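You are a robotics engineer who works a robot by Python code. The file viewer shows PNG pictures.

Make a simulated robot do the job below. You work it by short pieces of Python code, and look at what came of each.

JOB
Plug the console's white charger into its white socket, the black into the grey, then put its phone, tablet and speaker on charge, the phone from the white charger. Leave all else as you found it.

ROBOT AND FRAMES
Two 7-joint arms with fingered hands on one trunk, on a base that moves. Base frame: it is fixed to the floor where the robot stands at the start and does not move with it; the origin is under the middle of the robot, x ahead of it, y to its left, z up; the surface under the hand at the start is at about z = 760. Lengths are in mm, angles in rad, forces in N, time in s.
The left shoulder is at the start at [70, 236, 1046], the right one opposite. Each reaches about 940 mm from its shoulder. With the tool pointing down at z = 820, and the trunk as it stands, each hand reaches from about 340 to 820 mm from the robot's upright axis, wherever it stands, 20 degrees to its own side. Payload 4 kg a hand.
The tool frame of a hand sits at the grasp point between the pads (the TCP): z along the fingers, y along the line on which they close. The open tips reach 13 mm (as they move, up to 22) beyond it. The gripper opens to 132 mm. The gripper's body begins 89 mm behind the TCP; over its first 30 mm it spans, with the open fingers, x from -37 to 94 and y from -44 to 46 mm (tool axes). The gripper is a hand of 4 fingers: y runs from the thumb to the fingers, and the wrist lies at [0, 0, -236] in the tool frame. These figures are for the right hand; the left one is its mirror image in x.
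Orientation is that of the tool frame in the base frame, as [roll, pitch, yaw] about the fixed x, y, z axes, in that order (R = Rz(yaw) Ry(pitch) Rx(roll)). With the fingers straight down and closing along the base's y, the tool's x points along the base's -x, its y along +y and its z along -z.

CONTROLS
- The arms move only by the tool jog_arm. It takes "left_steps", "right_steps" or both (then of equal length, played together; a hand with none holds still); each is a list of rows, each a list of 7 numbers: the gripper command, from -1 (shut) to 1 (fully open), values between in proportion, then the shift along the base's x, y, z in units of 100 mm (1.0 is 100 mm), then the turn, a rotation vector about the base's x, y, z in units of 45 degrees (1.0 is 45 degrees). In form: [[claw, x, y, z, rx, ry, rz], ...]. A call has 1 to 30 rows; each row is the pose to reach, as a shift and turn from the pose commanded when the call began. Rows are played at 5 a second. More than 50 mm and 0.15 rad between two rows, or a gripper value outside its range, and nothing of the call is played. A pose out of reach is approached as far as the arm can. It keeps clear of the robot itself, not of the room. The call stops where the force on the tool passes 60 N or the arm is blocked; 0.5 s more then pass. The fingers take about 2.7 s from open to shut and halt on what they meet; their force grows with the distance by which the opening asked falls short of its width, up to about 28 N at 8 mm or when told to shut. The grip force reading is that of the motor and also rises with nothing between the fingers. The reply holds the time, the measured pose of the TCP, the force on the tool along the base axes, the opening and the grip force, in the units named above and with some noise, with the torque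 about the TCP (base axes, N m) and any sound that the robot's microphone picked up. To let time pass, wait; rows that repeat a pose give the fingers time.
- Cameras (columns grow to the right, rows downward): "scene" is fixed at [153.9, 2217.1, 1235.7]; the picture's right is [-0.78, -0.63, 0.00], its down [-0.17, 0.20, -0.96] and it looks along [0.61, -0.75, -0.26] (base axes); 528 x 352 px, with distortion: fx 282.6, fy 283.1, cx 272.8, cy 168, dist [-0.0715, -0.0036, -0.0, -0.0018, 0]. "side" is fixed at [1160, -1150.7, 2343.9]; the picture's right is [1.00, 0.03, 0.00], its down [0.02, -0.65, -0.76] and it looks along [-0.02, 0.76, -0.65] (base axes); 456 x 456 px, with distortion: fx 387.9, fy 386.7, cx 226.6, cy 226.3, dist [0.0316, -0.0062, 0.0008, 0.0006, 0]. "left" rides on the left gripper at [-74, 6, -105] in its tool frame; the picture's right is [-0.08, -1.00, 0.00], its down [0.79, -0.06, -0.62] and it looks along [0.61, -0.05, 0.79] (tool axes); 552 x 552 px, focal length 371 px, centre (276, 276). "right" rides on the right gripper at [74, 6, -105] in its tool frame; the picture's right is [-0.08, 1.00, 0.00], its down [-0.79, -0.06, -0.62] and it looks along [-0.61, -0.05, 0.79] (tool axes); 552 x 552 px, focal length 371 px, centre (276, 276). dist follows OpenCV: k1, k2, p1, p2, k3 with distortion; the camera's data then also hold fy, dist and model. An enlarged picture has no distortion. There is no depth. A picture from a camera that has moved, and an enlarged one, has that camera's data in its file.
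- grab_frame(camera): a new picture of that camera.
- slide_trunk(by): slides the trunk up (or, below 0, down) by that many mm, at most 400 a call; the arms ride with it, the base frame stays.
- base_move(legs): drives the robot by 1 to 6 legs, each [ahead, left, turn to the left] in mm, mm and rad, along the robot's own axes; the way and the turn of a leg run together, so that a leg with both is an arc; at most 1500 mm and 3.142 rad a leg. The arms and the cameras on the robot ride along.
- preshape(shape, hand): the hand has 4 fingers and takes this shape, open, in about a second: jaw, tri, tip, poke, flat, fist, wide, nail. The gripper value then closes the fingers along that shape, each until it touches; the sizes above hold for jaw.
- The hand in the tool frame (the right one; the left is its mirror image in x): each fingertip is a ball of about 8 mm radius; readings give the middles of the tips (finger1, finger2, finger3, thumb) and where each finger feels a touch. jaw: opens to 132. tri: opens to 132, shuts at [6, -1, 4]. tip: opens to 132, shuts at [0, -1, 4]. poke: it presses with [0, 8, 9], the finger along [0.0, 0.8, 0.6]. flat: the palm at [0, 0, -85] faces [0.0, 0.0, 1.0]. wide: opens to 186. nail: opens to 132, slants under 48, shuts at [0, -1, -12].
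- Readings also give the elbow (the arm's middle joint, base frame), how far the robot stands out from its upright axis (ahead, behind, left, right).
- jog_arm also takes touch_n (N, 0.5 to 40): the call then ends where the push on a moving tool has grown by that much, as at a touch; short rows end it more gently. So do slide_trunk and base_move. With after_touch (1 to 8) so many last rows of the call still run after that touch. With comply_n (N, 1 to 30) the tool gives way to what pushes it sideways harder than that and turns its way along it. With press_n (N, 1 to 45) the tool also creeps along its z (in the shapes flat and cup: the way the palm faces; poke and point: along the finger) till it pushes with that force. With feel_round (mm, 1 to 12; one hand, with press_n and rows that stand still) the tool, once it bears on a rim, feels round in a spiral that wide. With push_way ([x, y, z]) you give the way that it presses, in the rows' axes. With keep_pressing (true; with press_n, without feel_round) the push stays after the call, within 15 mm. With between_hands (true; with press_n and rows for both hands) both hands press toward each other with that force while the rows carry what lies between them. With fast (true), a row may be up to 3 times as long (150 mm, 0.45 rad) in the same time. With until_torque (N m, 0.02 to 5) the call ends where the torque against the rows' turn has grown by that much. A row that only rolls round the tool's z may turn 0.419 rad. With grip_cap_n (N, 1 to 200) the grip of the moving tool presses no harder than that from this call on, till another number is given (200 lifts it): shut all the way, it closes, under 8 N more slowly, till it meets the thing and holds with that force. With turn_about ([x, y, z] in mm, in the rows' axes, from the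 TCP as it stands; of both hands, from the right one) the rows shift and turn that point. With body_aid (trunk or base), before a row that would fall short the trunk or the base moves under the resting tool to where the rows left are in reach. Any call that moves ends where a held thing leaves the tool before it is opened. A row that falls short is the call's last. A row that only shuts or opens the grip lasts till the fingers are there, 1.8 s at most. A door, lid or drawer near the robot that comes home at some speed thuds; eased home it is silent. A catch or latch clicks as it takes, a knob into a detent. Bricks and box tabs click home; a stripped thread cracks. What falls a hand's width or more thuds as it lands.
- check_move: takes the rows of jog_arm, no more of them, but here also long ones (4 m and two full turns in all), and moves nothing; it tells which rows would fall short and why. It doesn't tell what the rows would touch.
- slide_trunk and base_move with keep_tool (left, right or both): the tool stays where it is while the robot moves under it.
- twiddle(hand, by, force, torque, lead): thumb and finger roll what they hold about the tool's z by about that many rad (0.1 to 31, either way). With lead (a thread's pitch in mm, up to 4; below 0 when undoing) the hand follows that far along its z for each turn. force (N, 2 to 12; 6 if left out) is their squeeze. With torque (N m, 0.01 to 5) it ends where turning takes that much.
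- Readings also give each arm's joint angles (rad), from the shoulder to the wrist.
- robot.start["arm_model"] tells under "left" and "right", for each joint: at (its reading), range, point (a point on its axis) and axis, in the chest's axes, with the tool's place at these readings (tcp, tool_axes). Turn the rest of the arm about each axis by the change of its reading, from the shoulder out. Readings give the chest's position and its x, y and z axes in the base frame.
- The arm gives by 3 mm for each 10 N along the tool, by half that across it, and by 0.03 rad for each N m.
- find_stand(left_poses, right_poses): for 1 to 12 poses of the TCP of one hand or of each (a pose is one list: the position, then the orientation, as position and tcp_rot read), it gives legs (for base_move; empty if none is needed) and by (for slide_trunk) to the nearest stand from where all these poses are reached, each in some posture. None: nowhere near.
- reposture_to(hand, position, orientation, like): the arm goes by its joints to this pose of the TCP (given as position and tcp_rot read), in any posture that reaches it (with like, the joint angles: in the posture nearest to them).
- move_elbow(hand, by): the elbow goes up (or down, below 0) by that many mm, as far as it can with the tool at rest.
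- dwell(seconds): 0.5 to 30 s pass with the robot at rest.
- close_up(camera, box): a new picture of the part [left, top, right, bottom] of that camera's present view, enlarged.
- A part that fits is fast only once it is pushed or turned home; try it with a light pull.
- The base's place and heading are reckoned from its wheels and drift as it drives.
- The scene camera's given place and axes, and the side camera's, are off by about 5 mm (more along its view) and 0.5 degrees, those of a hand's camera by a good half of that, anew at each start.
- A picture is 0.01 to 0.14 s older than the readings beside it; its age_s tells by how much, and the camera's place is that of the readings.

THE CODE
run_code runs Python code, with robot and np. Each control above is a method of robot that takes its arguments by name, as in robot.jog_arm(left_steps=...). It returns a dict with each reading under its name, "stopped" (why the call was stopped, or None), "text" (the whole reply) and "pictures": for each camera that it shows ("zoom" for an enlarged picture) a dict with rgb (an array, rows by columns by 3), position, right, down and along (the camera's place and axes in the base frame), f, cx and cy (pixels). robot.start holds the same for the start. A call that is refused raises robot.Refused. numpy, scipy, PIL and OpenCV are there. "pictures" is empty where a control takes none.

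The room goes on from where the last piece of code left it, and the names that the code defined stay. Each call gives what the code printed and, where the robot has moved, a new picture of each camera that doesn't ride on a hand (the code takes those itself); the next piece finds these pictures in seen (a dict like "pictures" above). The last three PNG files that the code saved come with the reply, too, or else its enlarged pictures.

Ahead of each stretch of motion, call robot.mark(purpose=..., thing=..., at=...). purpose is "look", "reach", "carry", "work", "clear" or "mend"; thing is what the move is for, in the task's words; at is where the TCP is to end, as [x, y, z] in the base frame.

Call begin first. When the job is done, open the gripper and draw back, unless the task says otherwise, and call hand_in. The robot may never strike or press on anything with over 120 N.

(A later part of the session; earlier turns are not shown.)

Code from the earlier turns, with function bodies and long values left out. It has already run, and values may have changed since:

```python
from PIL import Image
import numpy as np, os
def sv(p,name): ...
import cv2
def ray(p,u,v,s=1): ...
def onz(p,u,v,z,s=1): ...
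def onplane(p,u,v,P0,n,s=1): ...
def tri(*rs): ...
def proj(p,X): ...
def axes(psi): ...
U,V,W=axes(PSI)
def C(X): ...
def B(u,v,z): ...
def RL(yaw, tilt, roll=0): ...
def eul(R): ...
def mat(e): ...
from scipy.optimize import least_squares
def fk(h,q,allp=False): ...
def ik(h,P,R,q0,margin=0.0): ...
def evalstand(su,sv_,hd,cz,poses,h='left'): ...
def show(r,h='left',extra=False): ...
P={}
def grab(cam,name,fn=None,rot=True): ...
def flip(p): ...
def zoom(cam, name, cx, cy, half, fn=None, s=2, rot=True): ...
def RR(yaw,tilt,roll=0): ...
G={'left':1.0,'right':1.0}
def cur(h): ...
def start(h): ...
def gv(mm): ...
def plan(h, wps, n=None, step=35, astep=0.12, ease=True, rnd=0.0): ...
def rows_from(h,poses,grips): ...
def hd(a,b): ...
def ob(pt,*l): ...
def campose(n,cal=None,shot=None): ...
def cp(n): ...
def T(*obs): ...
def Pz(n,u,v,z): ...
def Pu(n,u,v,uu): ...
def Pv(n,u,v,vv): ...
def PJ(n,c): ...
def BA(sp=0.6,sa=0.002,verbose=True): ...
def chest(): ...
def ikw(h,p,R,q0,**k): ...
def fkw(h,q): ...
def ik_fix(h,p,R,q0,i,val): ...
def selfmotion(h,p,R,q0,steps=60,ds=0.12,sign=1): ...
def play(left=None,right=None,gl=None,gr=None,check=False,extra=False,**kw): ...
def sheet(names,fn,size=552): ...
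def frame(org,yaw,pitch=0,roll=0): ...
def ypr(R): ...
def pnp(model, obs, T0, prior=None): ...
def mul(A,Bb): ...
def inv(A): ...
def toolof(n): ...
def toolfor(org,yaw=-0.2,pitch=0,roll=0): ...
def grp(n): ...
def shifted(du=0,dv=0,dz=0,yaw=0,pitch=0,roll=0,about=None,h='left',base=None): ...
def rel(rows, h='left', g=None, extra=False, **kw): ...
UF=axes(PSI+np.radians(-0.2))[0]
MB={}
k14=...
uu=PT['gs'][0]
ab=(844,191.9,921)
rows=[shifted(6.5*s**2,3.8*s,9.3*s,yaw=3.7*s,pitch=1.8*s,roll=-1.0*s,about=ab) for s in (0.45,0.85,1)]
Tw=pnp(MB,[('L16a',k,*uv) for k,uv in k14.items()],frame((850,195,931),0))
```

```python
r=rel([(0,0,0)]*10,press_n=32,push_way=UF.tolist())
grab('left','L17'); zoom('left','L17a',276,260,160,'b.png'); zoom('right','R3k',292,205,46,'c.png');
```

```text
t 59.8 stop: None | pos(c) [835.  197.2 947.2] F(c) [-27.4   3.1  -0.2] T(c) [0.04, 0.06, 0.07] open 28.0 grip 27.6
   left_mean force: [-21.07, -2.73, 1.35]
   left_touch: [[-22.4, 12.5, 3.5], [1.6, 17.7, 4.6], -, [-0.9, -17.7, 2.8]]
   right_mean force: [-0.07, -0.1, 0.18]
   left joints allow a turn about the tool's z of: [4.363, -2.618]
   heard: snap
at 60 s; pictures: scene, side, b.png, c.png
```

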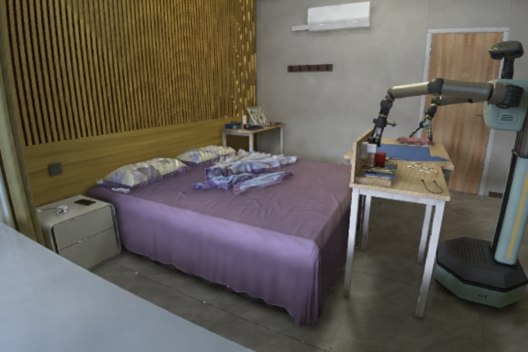

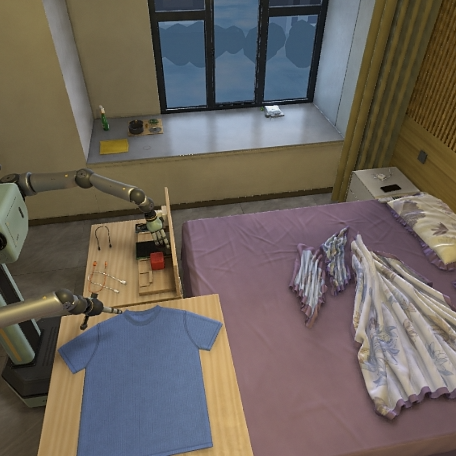

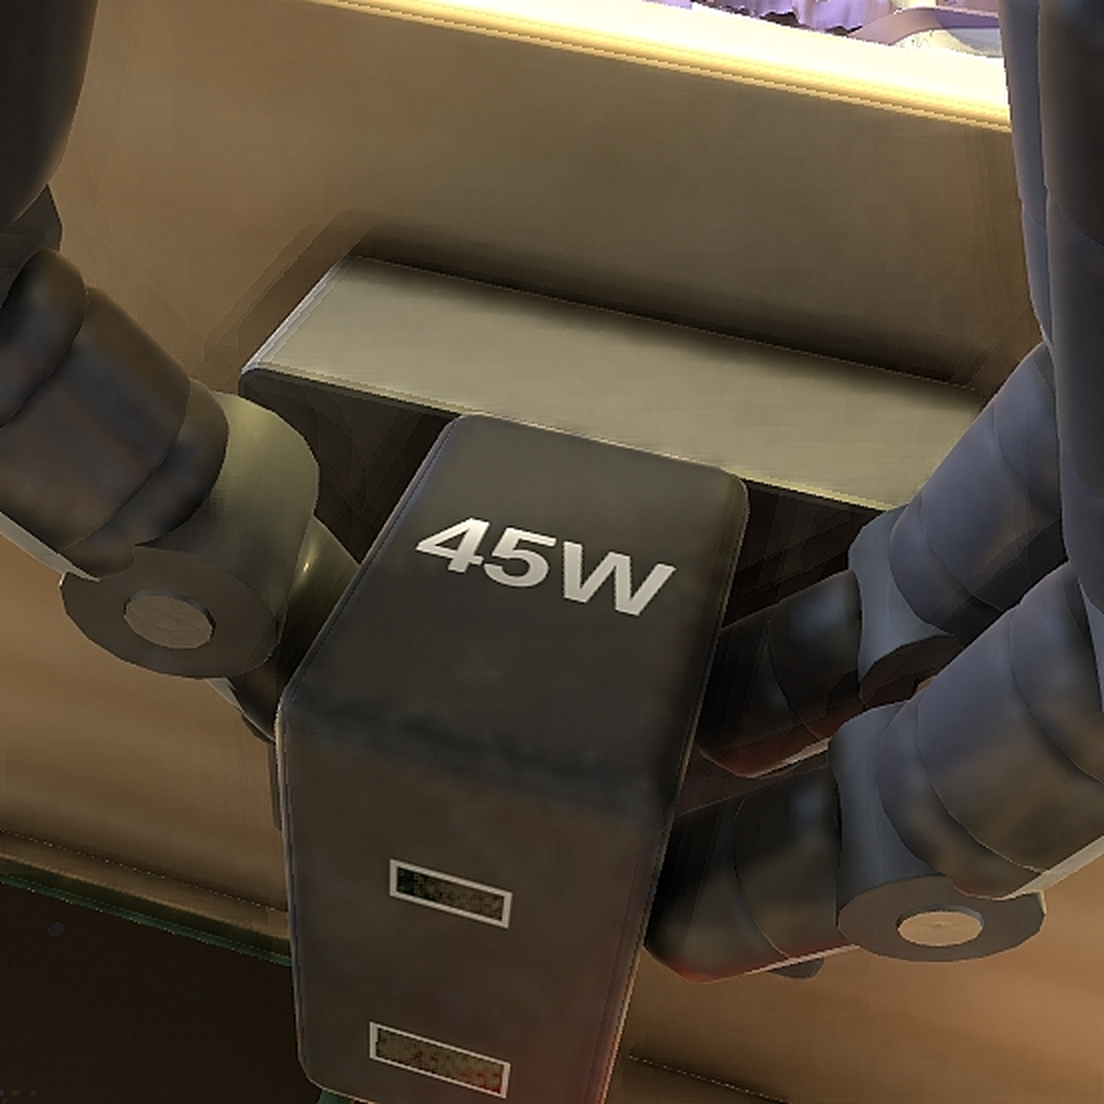

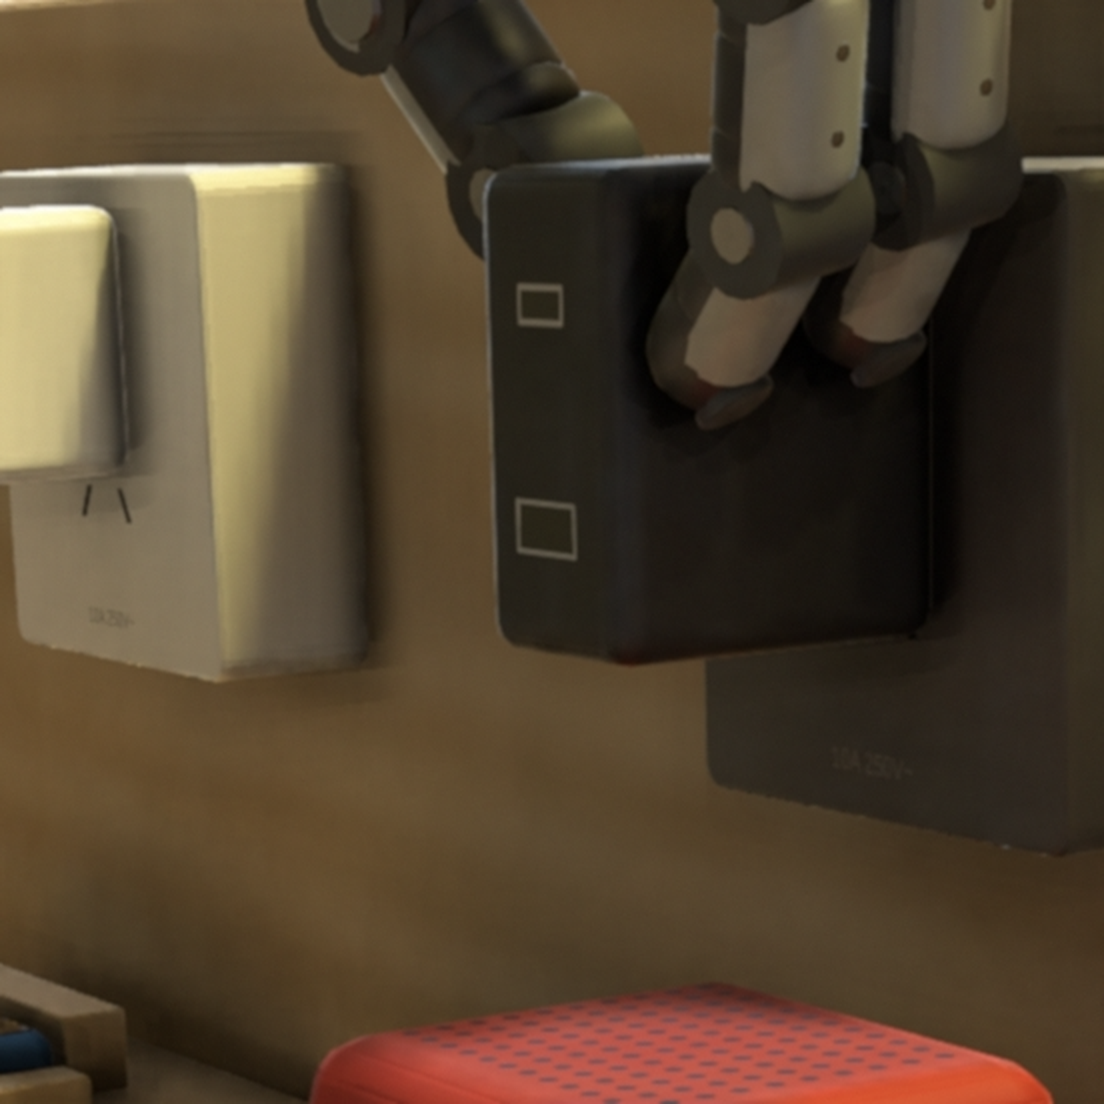

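```python
for n,f in (('L12d','a.png'),('R1f','b.png'),('R2d','c.png')): Image.fromarray(P[n]['rgb']).save(f)
```

```text
at 60 s; pictures: a.png, b.png, c.png
```

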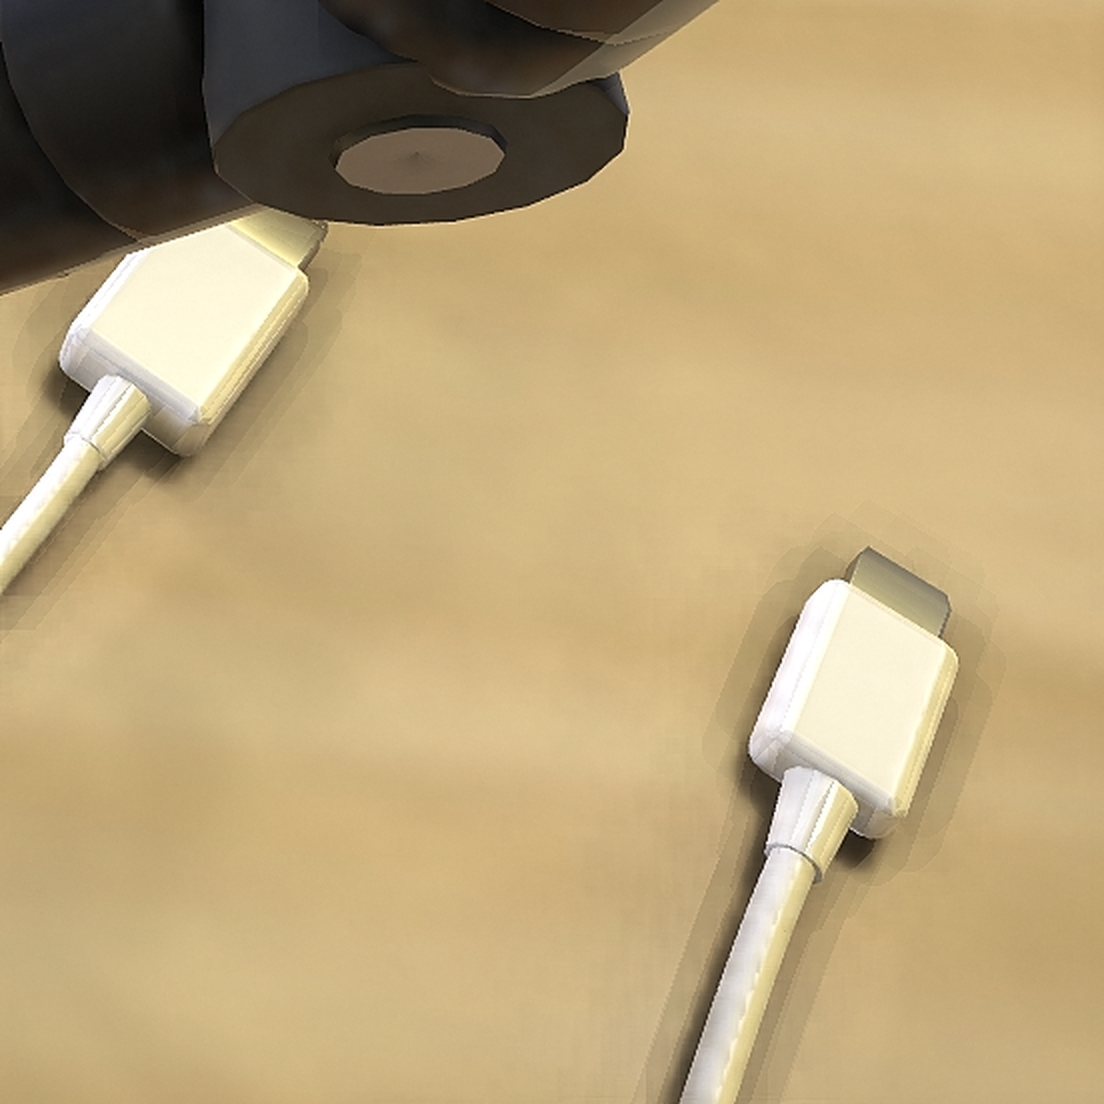

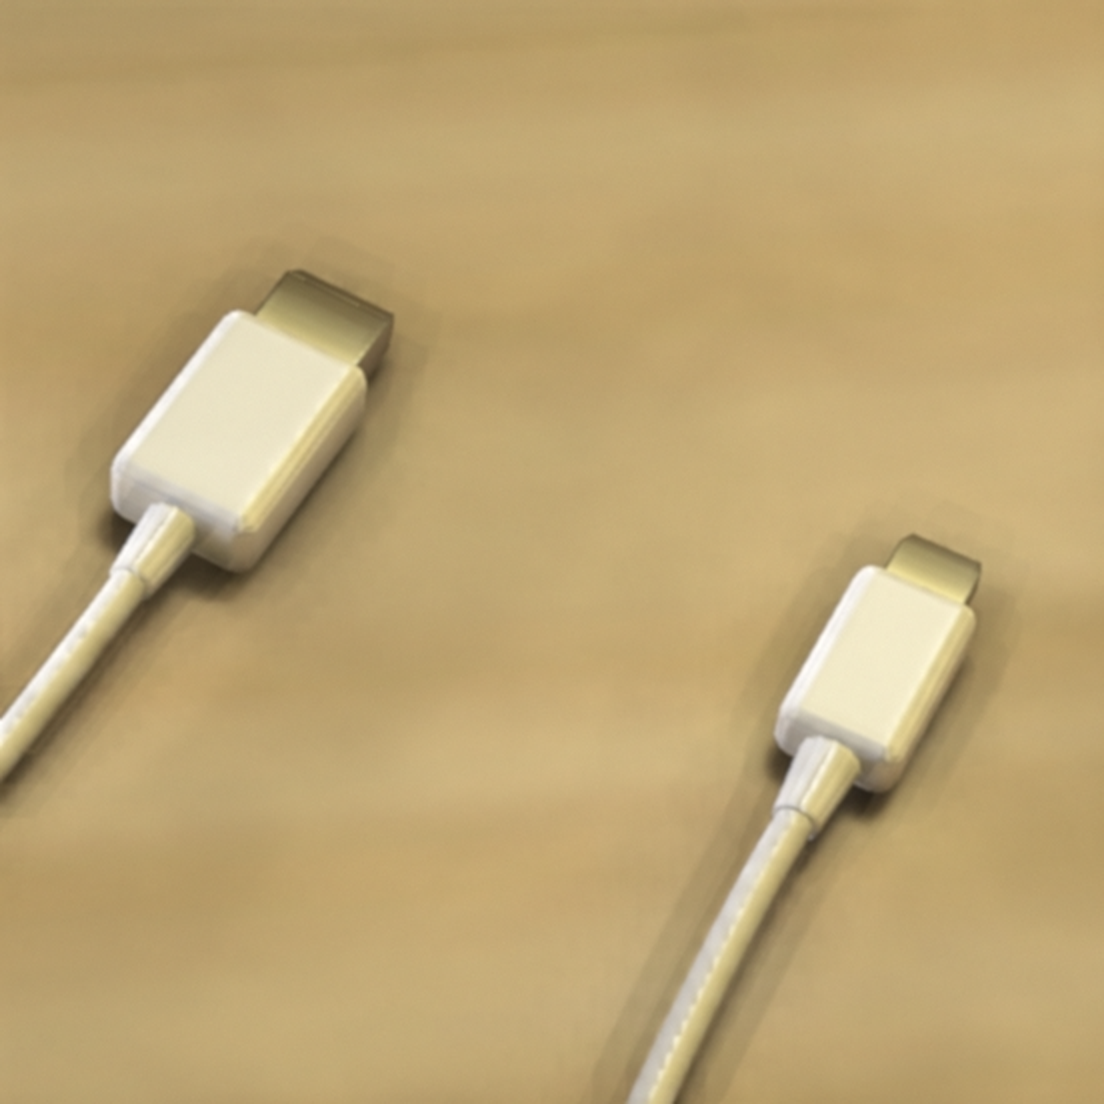

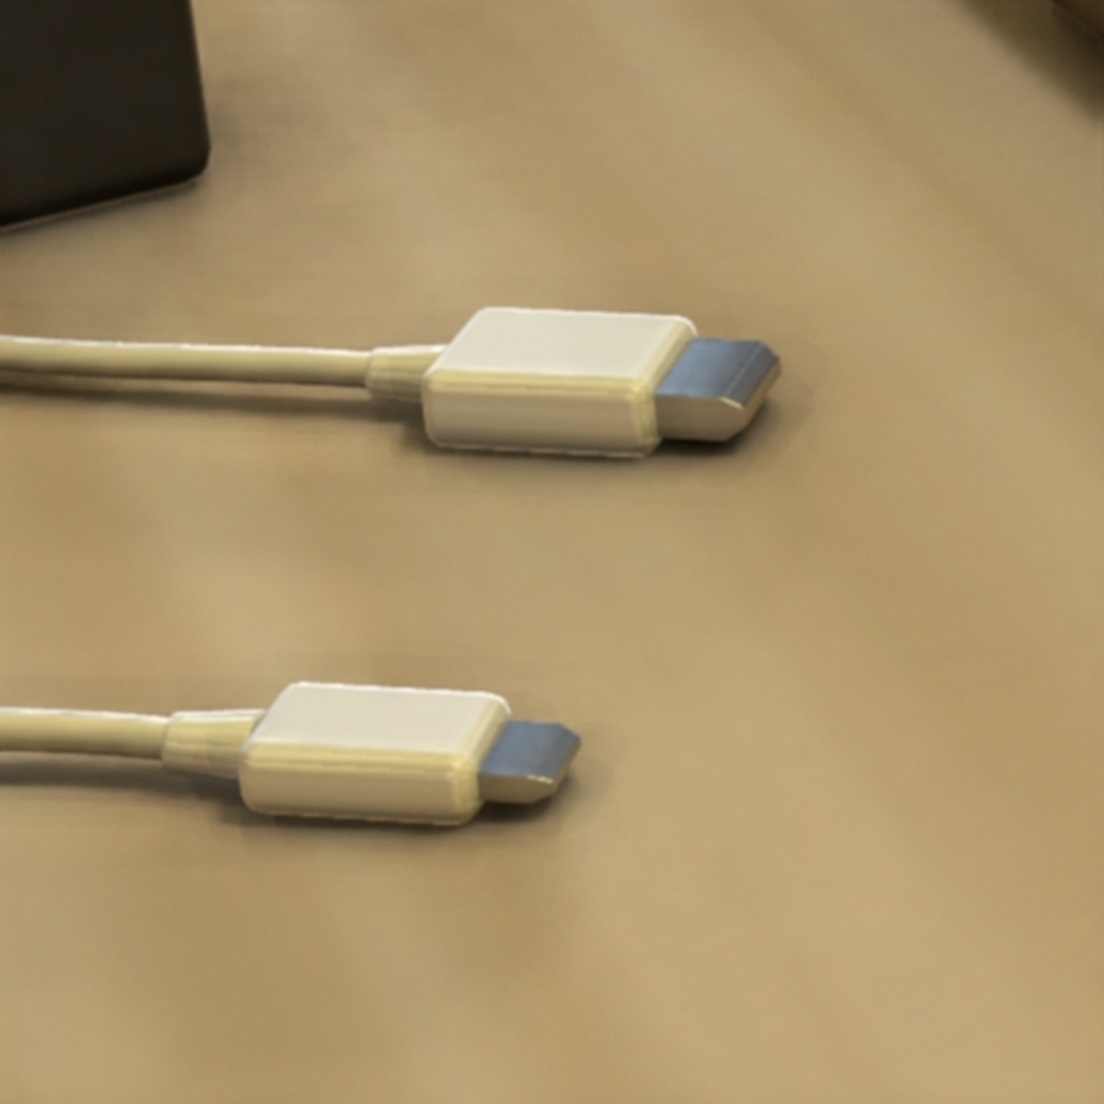

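```python
from scipy.spatial import ConvexHull
_d=np.array([[np.cos(a)*np.cos(b),np.sin(a)*np.cos(b),np.sin(b)] for a in np.linspace(0,np.pi/2,4) for b in np.linspace(0,np.pi/2,4)])
SG=np.array([[i,j,k] for i in(-1,1) for j in(-1,1) for k in(-1,1)])
def rbox(c,h,r): return np.concatenate([np.array(c)+s*(np.array(h)-r)+s*_d*r for s in SG])
def ring(x,r,n=20): return np.array([[x,r*np.cos(a),r*np.sin(a)] for a in np.linspace(0,2*np.pi,n,endpoint=False)])
def rect(x,w,h): return np.array([[x,i*w/2,k*h/2] for i in(-1,1) for k in(-1,1)])
def parts(d):
    Lm,Wm,Hm,Lb,Wb,Hb,r,Lr=d[:8]
    if len(d)>8: metal=np.r_[ring(0,Wm/2-0.9),ring(-1.3,Wm/2),ring(-Lm-1,Wm/2)]
    else: metal=np.r_[rect(0,Wm-1.2,Hm-1.6),rect(-1.6,Wm,Hm),rect(-Lm-1,Wm,Hm)]
    return {'m':metal,'b':rbox([-Lm-Lb/2,0,0],[Lb/2,Wb/2,Hb/2],r),'r':np.r_[ring(-Lm-Lb,2.9),ring(-Lm-Lb-Lr,2.15)]}
def projN(c,X):
    v=X-c['position']; z=v@c['along']; return np.c_[c['cx']+c['f']*(v@c['right'])/z,c['cy']+c['f']*(v@c['down'])/z]
def silres(c,Tn,pt,sil):
    res=[]
    for k,l in sil.items():
        if not len(l): continue
        h=ConvexHull(projN(c,Tn[0]+pt[k]@Tn[1].T)); l=np.array(l,float)
        res+=list((l@h.equations[:,:2].T+h.equations[:,2]).max(1))
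    return res
def fitplug(d,sils,x0,free='xyzh',dims=False,prior=None,quiet=False):
    # x0: (u,v,z,yaw,pitch,roll)
    x0=np.array(list(x0)+[0]*(6-len(x0)),float); idx=['xyzhpr'.index(c) for c in free]; cps={n:cp(n) for n in sils}; d=np.array(d,float)
    def un(x):
        p=x0.copy(); p[idx]+=x[:len(idx)]; dd=d.copy()
        if dims: dd[:8]+=x[len(idx):]
        return p,dd
    def f(x):
        p,dd=un(x); Tn=frame(p[:3],*p[3:]); pt=parts(dd)
        res=np.concatenate([silres(cps[n],Tn,pt,s) for n,s in sils.items()])/1.5
        if dims: res=np.r_[res,x[len(idx):]/2]
        if prior is not None: res=np.r_[res,(p-x0)/np.array(prior)]
        return res
    s=least_squares(f,np.zeros(len(idx)+(8 if dims else 0)),loss='soft_l1',f_scale=1.5,diff_step=None); p,dd=un(s.x)
    sd=np.sqrt(np.diag(np.linalg.pinv(s.jac.T@s.jac)))
    if not quiet: print('fit rms',round(float(np.sqrt(np.mean(s.fun**2))*1.5),2),'pose',p.round(2).tolist(),'sd',sd[:len(idx)].round(2).tolist(),dd.round(2).tolist() if dims else '')
    return p,dd
def overlay(n,p,d,fn,pts=None):
    im=np.ascontiguousarray(P[n]['rgb']).copy(); Tn=frame(p[:3],*p[3:]); c=cp(n)
    for k,X in parts(d).items():
        q=projN(c,Tn[0]+X@Tn[1].T); h=ConvexHull(q); cv2.polylines(im,[((q[h.vertices]-0.5)*16).astype(np.int32)],True,(255,0,255),1,cv2.LINE_AA,4)
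    for X in (pts or []):
        q=proj(c,B(*X)); cv2.drawMarker(im,(int(q[0]),int(q[1])),(0,255,0),cv2.MARKER_CROSS,14,1)
    Image.fromarray(im).save(fn)
silC={'L12d':{'b':[(800,620),(765,708),(750,750),(765,772),(835,579),(958,660),(935,740),(905,815),(875,839)],'m':[(868,547),(850,565),(910,572),(950,597),(947,625)],'r':[(768,845),(778,795),(845,835),(822,878)]},
'R1f':{'b':[(870,566),(850,590),(815,648),(777,720),(785,750),(875,792),(900,772),(940,705),(975,620)],'m':[(913,534),(890,560),(948,547),(981,563),(978,585)],'r':[(778,800),(797,755),(853,785),(817,833)]},
'R2d':{'b':[(305,683),(400,687),(495,692),(270,712),(241,760),(242,800),(262,814),(350,820),(455,826),(478,805)],'m':[(520,721),(558,722),(581,740),(570,768),(555,793),(530,803),(490,802)],'r':[(172,712),(250,710),(163,760),(235,779)]}}
silA={'L12d':{'b':[(100,287),(60,355),(70,377),(185,456),(205,440),(260,362),(308,283)],'m':[(326,232),(312,258)],'r':[(66,440),(95,390),(145,425),(104,467)]},
'R1f':{'b':[(238,311),(215,335),(165,398),(112,468),(118,512),(235,573),(258,555),(310,487),(366,415),(366,382)],'m':[(298,270),(265,302),(345,291),(393,316),(392,340),(375,372)],'r':[(113,568),(140,520),(190,552),(147,599)]},
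'R2d':{'b':[(490,308),(590,312),(685,317),(455,338),(424,385),(426,430),(445,449),(540,453),(640,457)],'m':[(710,339),(760,340),(779,358),(768,392),(745,425),(722,441),(670,439)],'r':[(372,350),(435,346),(367,385),(420,401)]}}
t=Pz('R1f',948,550,766); pC,DC=fitplug([7,9,3.4,20,13,7,1.5,8],silC,(*t,-35),dims=True)
t=Pz('R1f',345,295,766); pA,DA=fitplug([9,13,5,23,17,9,1.5,8],silA,(*t,-40),dims=True)
overlay('L12d',pC,DC,'a.png'); overlay('R2d',pA,DA,'b.png')
```

```text
fit rms 1.9 pose [591.28, 29.79, 765.39, -37.13, 0.0, 0.0] sd [0.09, 0.08, 0.05, 0.15] [6.66, 8.11, 2.77, 20.62, 12.08, 6.9, 1.84, 8.42]
fit rms 1.44 pose [627.89, 81.91, 765.95, -39.63, 0.0, 0.0] sd [0.11, 0.09, 0.06, 0.16] [8.3, 11.85, 4.61, 24.25, 15.68, 8.75, 2.01, 8.11]
at 60 s; pictures: a.png, b.png
```

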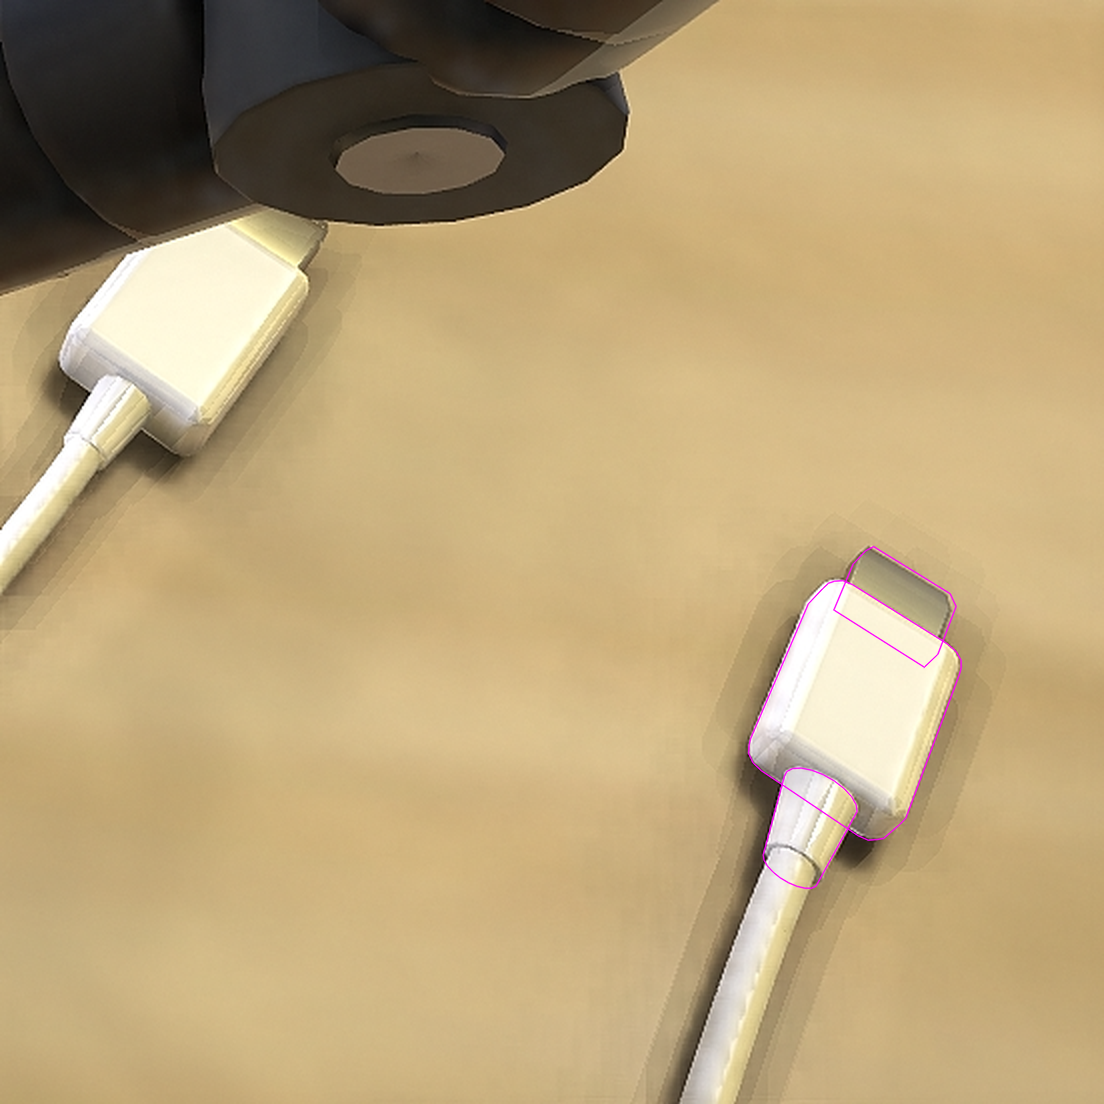

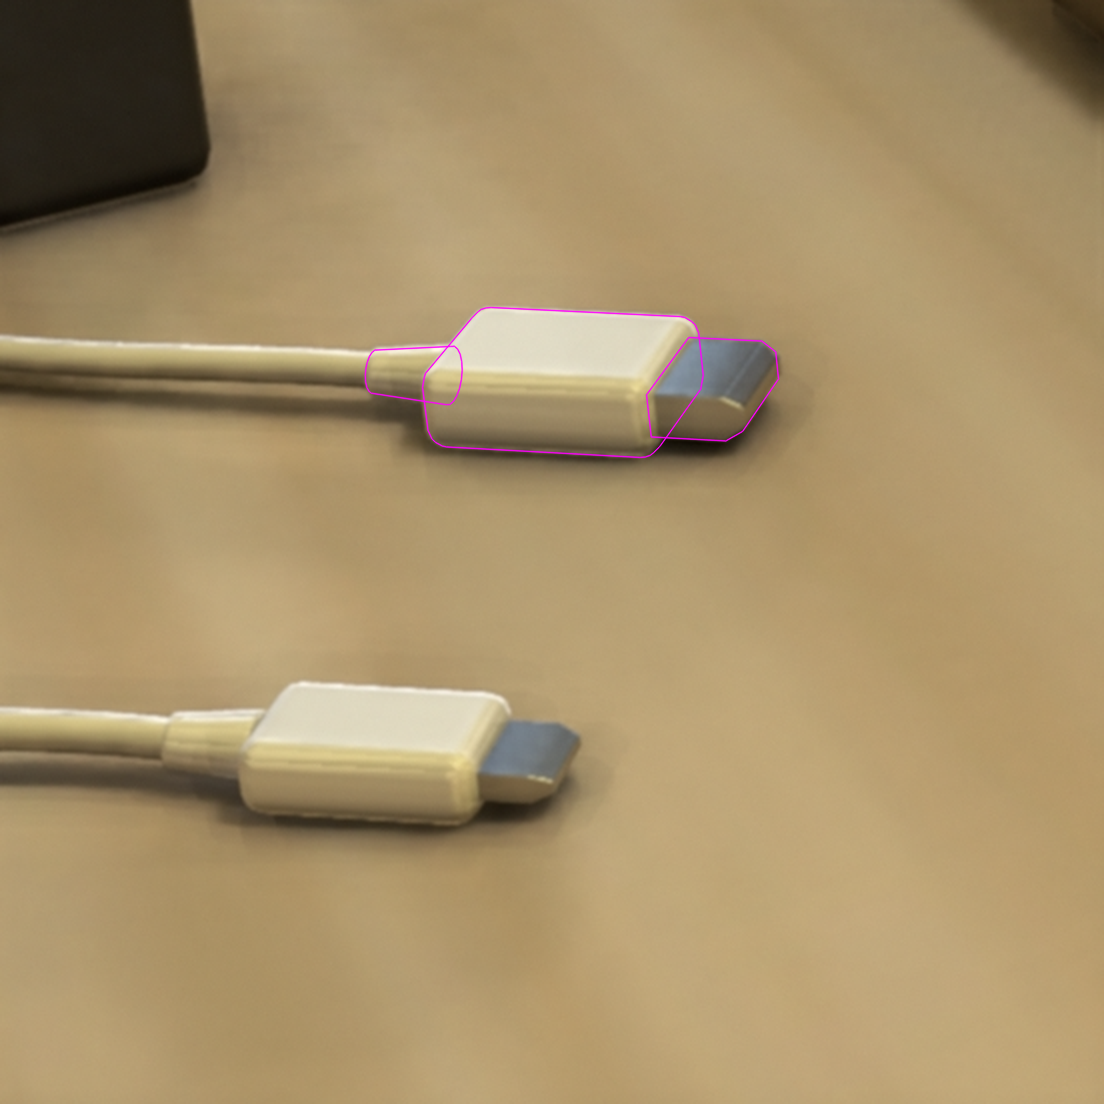

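```python
robot.mark(purpose='clear',thing='black charger',at=B(750,190,950).tolist())
rel([(-4,0,0),(-7,0,0),(-8,0,0)],g=[-1,gv(44),gv(60)])
p0,R0_=start('left')
play(plan('left',[(B(752,196,950),RL(3,4))],n=4),gl=[gv(70),gv(80),gv(90),gv(100)])
r=robot.preshape(shape='nail',hand='left'); G['left']=1.0; show(r,extra=True)
grab('left','L18','a.png'); zoom('left','L18a',*PJ('L18',(815,196,935)),100,'b.png'); zoom('right','R3l',292,205,46,'c.png');
```

```text
t 61.0 stop: None | pos(c) [837.8 196.8 948.1] F(c) [-0.  -0.2  0.2] T(c) [0.01, -0.02, 0.0] open 43.3 grip 0.0
   left joints allow a turn about the tool's z of: [4.363, -2.443]
t 62.9 stop: None | pos(c) [752.1 195.9 948.1] F(c) [0.2 0.1 0.7] T(c) [0.01, -0.01, 0.02] open 96.2 grip 0.1
   left joints allow a turn about the tool's z of: [4.363, -1.92]
   off aim [ 0.1 -0.1 -1.9] [0.15, -0.12, 0.24]
t 63.8 stop: None | pos(c) [752.2 195.8 948.2] F(c) [-0.4  0.4 -0.2] T(c) [-0.03, 0.02, 0.0] open 130.5 grip 0.0
   left_tcp_rot: [-3.139, -0.072, 0.278]
   left_fingertips: [[-23.2, 101.2, -10.9], [-0.4, 73.6, 4.7], [22.5, 102.8, -11.7], [-0.4, -74.7, 2.7]]
   left_joint angles: [1.796, 0.161, -1.991, 1.124, -1.279, 0.298, 1.077]
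   left_elbow: [416.6, 488.4, 1314.7]
at 64 s; pictures: scene, side, a.png, b.png, c.png
```

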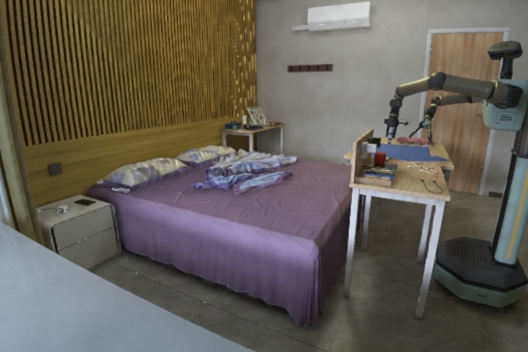

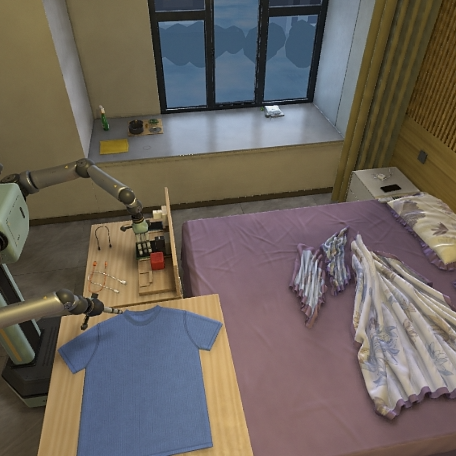

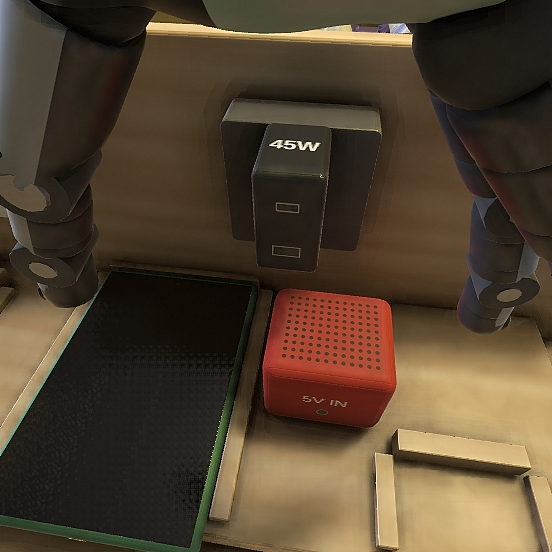

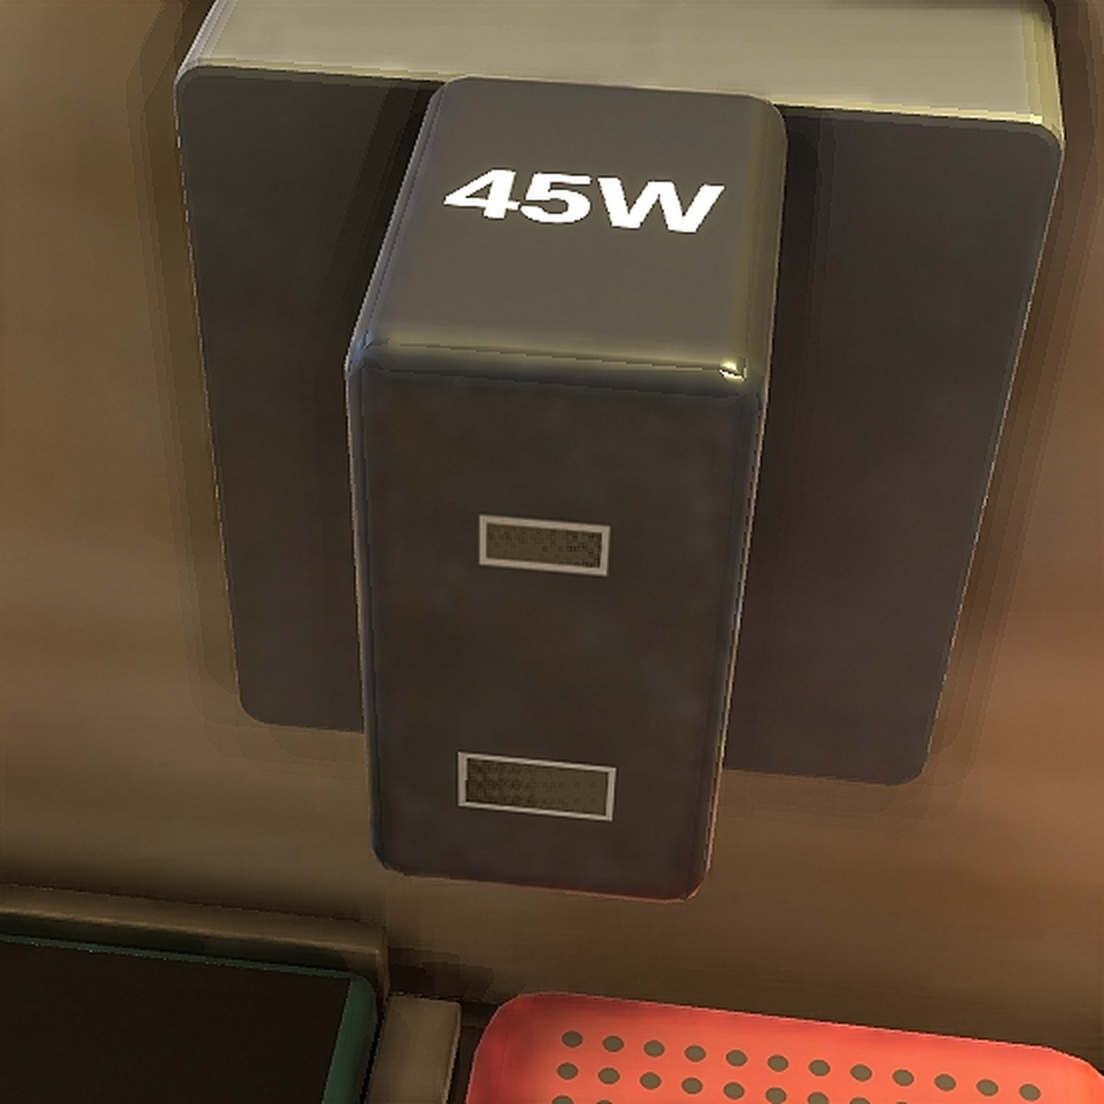

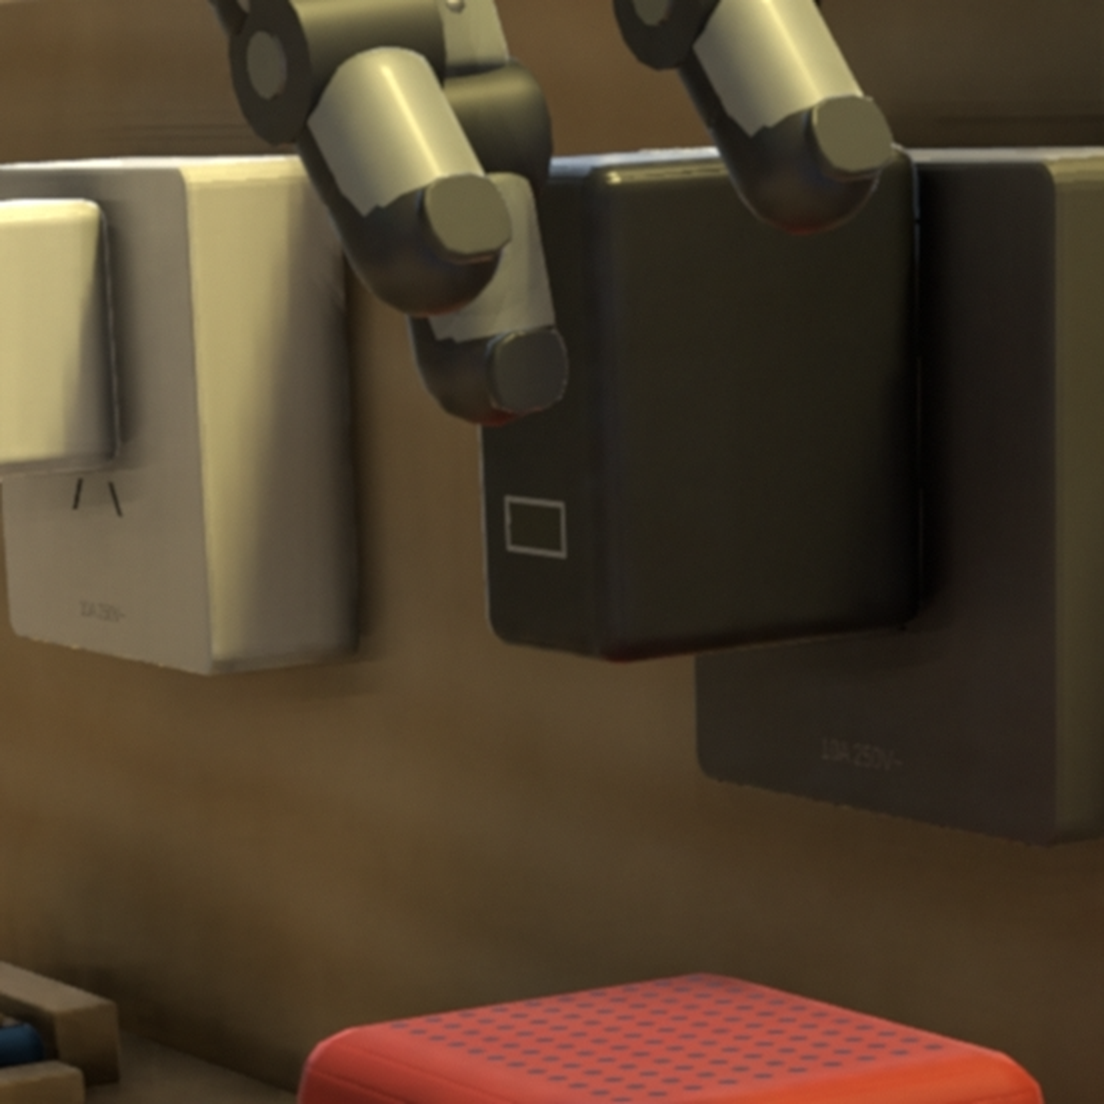

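```python
ob('bportA1',('L18a',536.5,786.5),('R3l',535.5,526.5)); ob('bportC1',('L18a',544,545.5)); ob('sp0',('L18',321.5,412.3))
zoom('left','L18b',455,480,80)
def pinch_at(p,back): 
    return np.array(p[:3])-back*np.array([np.cos(np.radians(p[3])),np.sin(np.radians(p[3])),0])
g=pinch_at(pC,18.3); print(g)
robot.mark(purpose='reach',thing='white cable, USB-C plug',at=B(g[0],g[1],760).tolist())
pl=plan('left',[(B(660,130,915),RL(-14,2)),(B(g[0],g[1],840),RL(pC[3],0)),(B(g[0],g[1],790),RL(pC[3],0))],n=13,rnd=1.2)
play(pl,gl=np.linspace(1,gv(23),14)[1:],extra=True)
grab('left','L19','a.png'); zoom('left','L19a',276,300,90,'b.png'); zoom('right','R3m',185,360,50,'c.png');
```

```text
[576.7  40.8 765.4]
t 66.9 stop: None | pos(c) [575.   39.6 787.5] F(c) [ 0.1 -0.2  0. ] T(c) [0.01, -0.0, 0.01] open 30.1 grip 0.1
   left_tcp_rot: [-3.138, 0.003, -0.419]
   left_fingertips: [[-23.0, 99.5, -8.3], [-0.6, 20.2, -11.1], [23.4, 101.5, -11.4], [0.5, -24.6, -12.2]]
   left_joint angles: [1.566, -0.126, -2.075, 1.335, -1.079, 0.105, 0.894]
   left_elbow: [431.5, 393.6, 1232.3]
   left joints allow a turn about the tool's z of: [4.189, -2.269]
   off aim [-1.7 -1.3 -2.5] [0.27, 0.01, 0.42]
at 67 s; pictures: scene, side, a.png, b.png, c.png
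```

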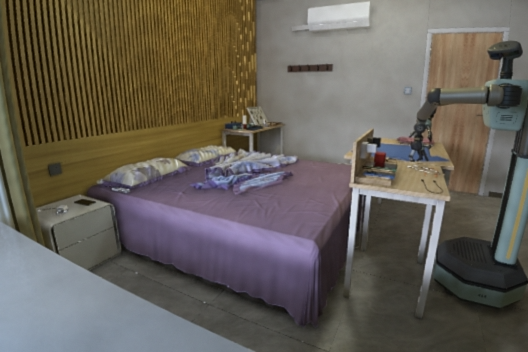

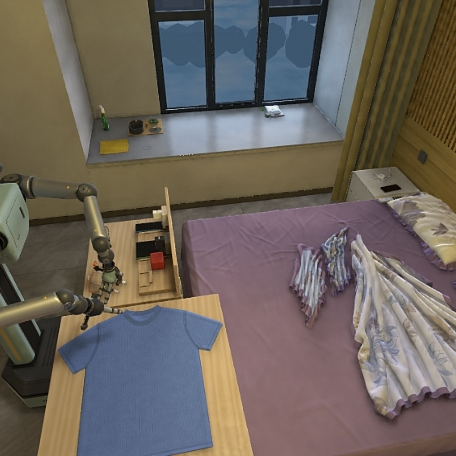

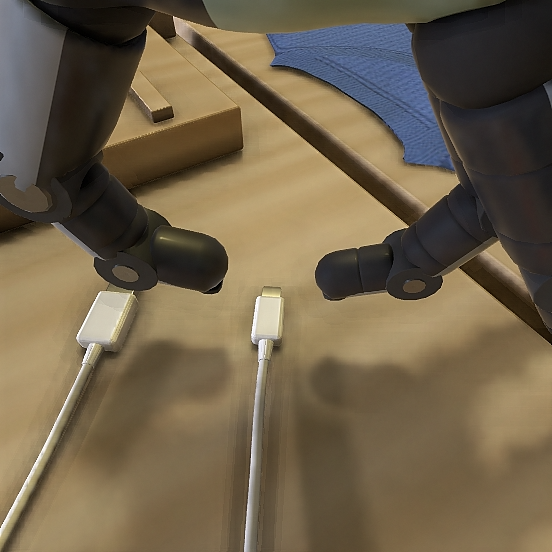

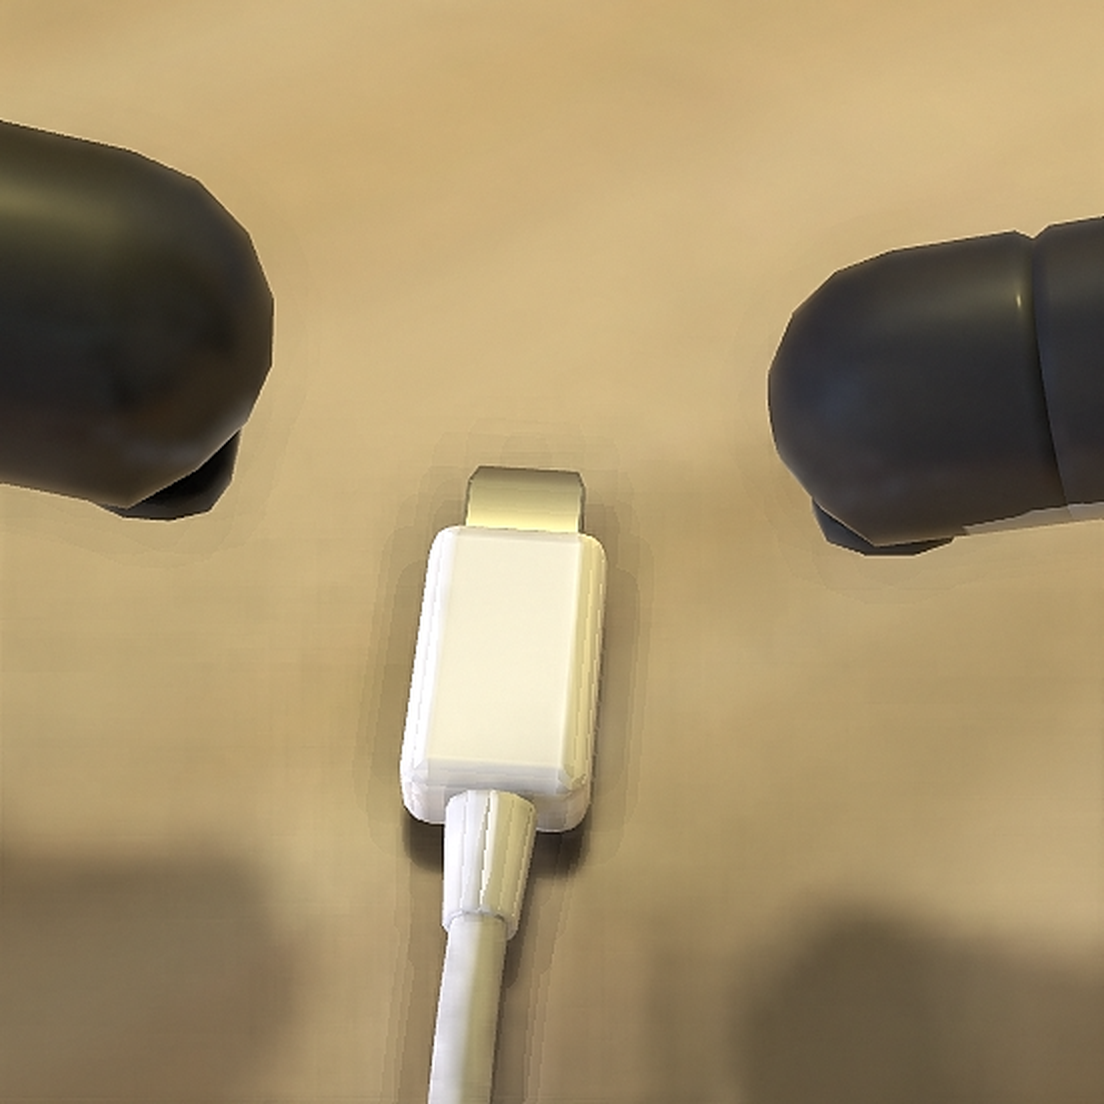

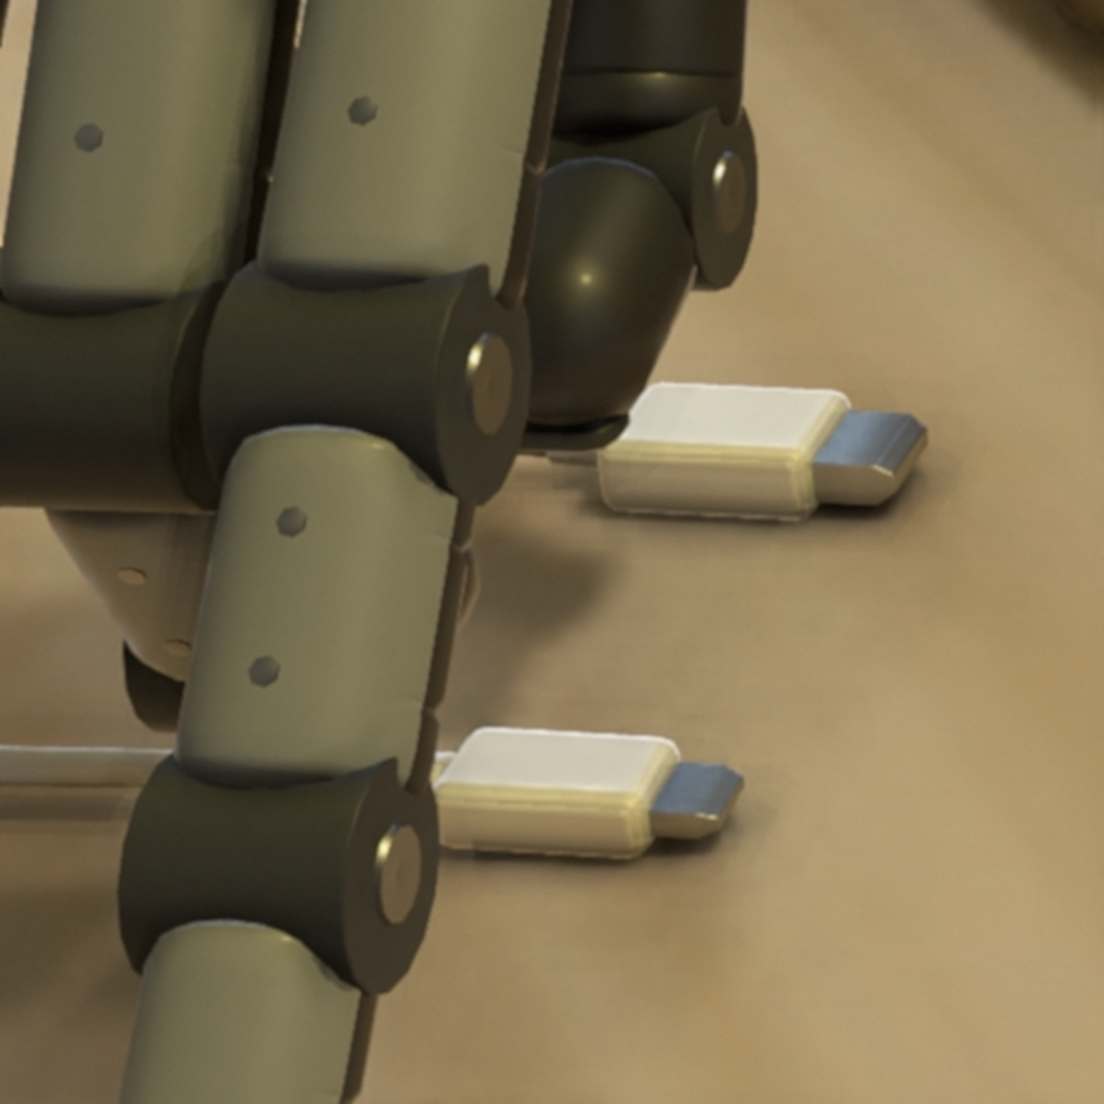

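```python
s19={'L19a':{'b':[(432,545),(416,660),(401,770),(404,805),(425,823),(565,831),(588,808),(598,680),(607,565),(590,535),(450,527)],'m':[(481,466),(530,468),(579,472),(469,490),(467,520),(585,495),(583,528)],'r':[(445,815),(443,915),(535,820),(518,925)]}}
p19,_=fitplug(DC,s19,pC,free='xyzh'); p19b,_=fitplug(DC,s19,pC,free='xyh')
Tt=toolof('L19a'); print('tool',C(Tt[0]))
for p in(p19,p19b): print('pinch pt in tool',Tt[1].T@(B(*pinch_at(p,18.3))-Tt[0]))
def ballfit(n,pts,r,guess):
    c=cp(n); Tt=toolof(n); ds=[ray(c,*uv)[1] for uv in pts]
    f=lambda x:[np.linalg.norm(np.cross(Tt[0]+Tt[1]@x-c['position'],d))-r for d in ds]+list((x-np.array(guess))/20)
    return least_squares(f,np.array(guess,float)).x
print('finger',ballfit('L19a',[(768,385),(775,445),(790,315),(835,270),(890,251),(812,497)],8.2,[0,20,-11]),'thumb',ballfit('L19a',[(273,305),(271,365),(248,232),(195,178),(245,422)],9,[0,-24,-12]))
print(proj(cp('L19a'),Tt[0]+Tt[1]@np.array([-0.6,20.2,-11.1])),proj(cp('L19a'),Tt[0]+Tt[1]@np.array([0.5,-24.6,-12.2])))
```

```text
fit rms 1.19 pose [592.18, 28.38, 765.55, -37.18, 0.0, 0.0] sd [0.22, 0.14, 0.42, 0.15] 
fit rms 1.21 pose [592.27, 28.33, 765.39, -37.19, 0.0, 0.0] sd [0.06, 0.05, 0.15] 
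tool [574.8  39.7 790. ]
pinch pt in tool [ 2.5 -1.3 24.4]
pinch pt in tool [ 2.6 -1.3 24.6]
finger [ 3.1 21.7 -8.9] thumb [  0.6 -22.  -13.8]
[896.3 422.2] [ 61.8 340.6]
at 67 s; pictures: none, as the robot has not moved
```

```python
p0,R0_=start('left'); d=R0_@np.array([1.5,-1.1,0]); d[2]=0
play([(p0+d*0.7-W*12,R0_),(p0+d-W*22,R0_),(p0+d-W*26,R0_)])
r=rel([(0,0,0)]*4,press_n=3,extra=True)
grab('left','L20'); zoom('left','L20a',276,270,90,'a.png');
```

```text
t 67.9 stop: None | pos(c) [577.6  39.8 762.5] F(c) [ 0.2 -0.2  0.4] T(c) [0.04, 0.03, 0.02] open 22.3 grip 0.0
   left joints allow a turn about the tool's z of: [4.189, -2.443]
   off aim [-1.  -1.  -1.5] [0.2, -0.08, 0.42]
t 69.1 stop: None | pos(c) [578.3  39.7 757.8] F(c) [0.7 1.2 0.4] T(c) [0.01, -0.02, 0.04] open 22.4 grip 0.0
   left_tcp_rot: [-3.138, 0.003, -0.419]
   left_mean force: [0.17, 0.07, -0.18]
   left_fingertips: [[-23.2, 101.9, -12.1], [0.2, 19.2, -10.9], [22.2, 101.4, -12.8], [-0.2, -21.3, -12.4]]
   left_joint angles: [1.506, -0.148, -2.11, 1.26, -1.045, 0.089, 0.857]
   left_elbow: [431.3, 383.4, 1209.5]
   right_mean force: [-0.16, 0.0, 0.0]
   left joints allow a turn about the tool's z of: [4.189, -2.443]
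at 69 s; pictures: scene, side, a.png
```

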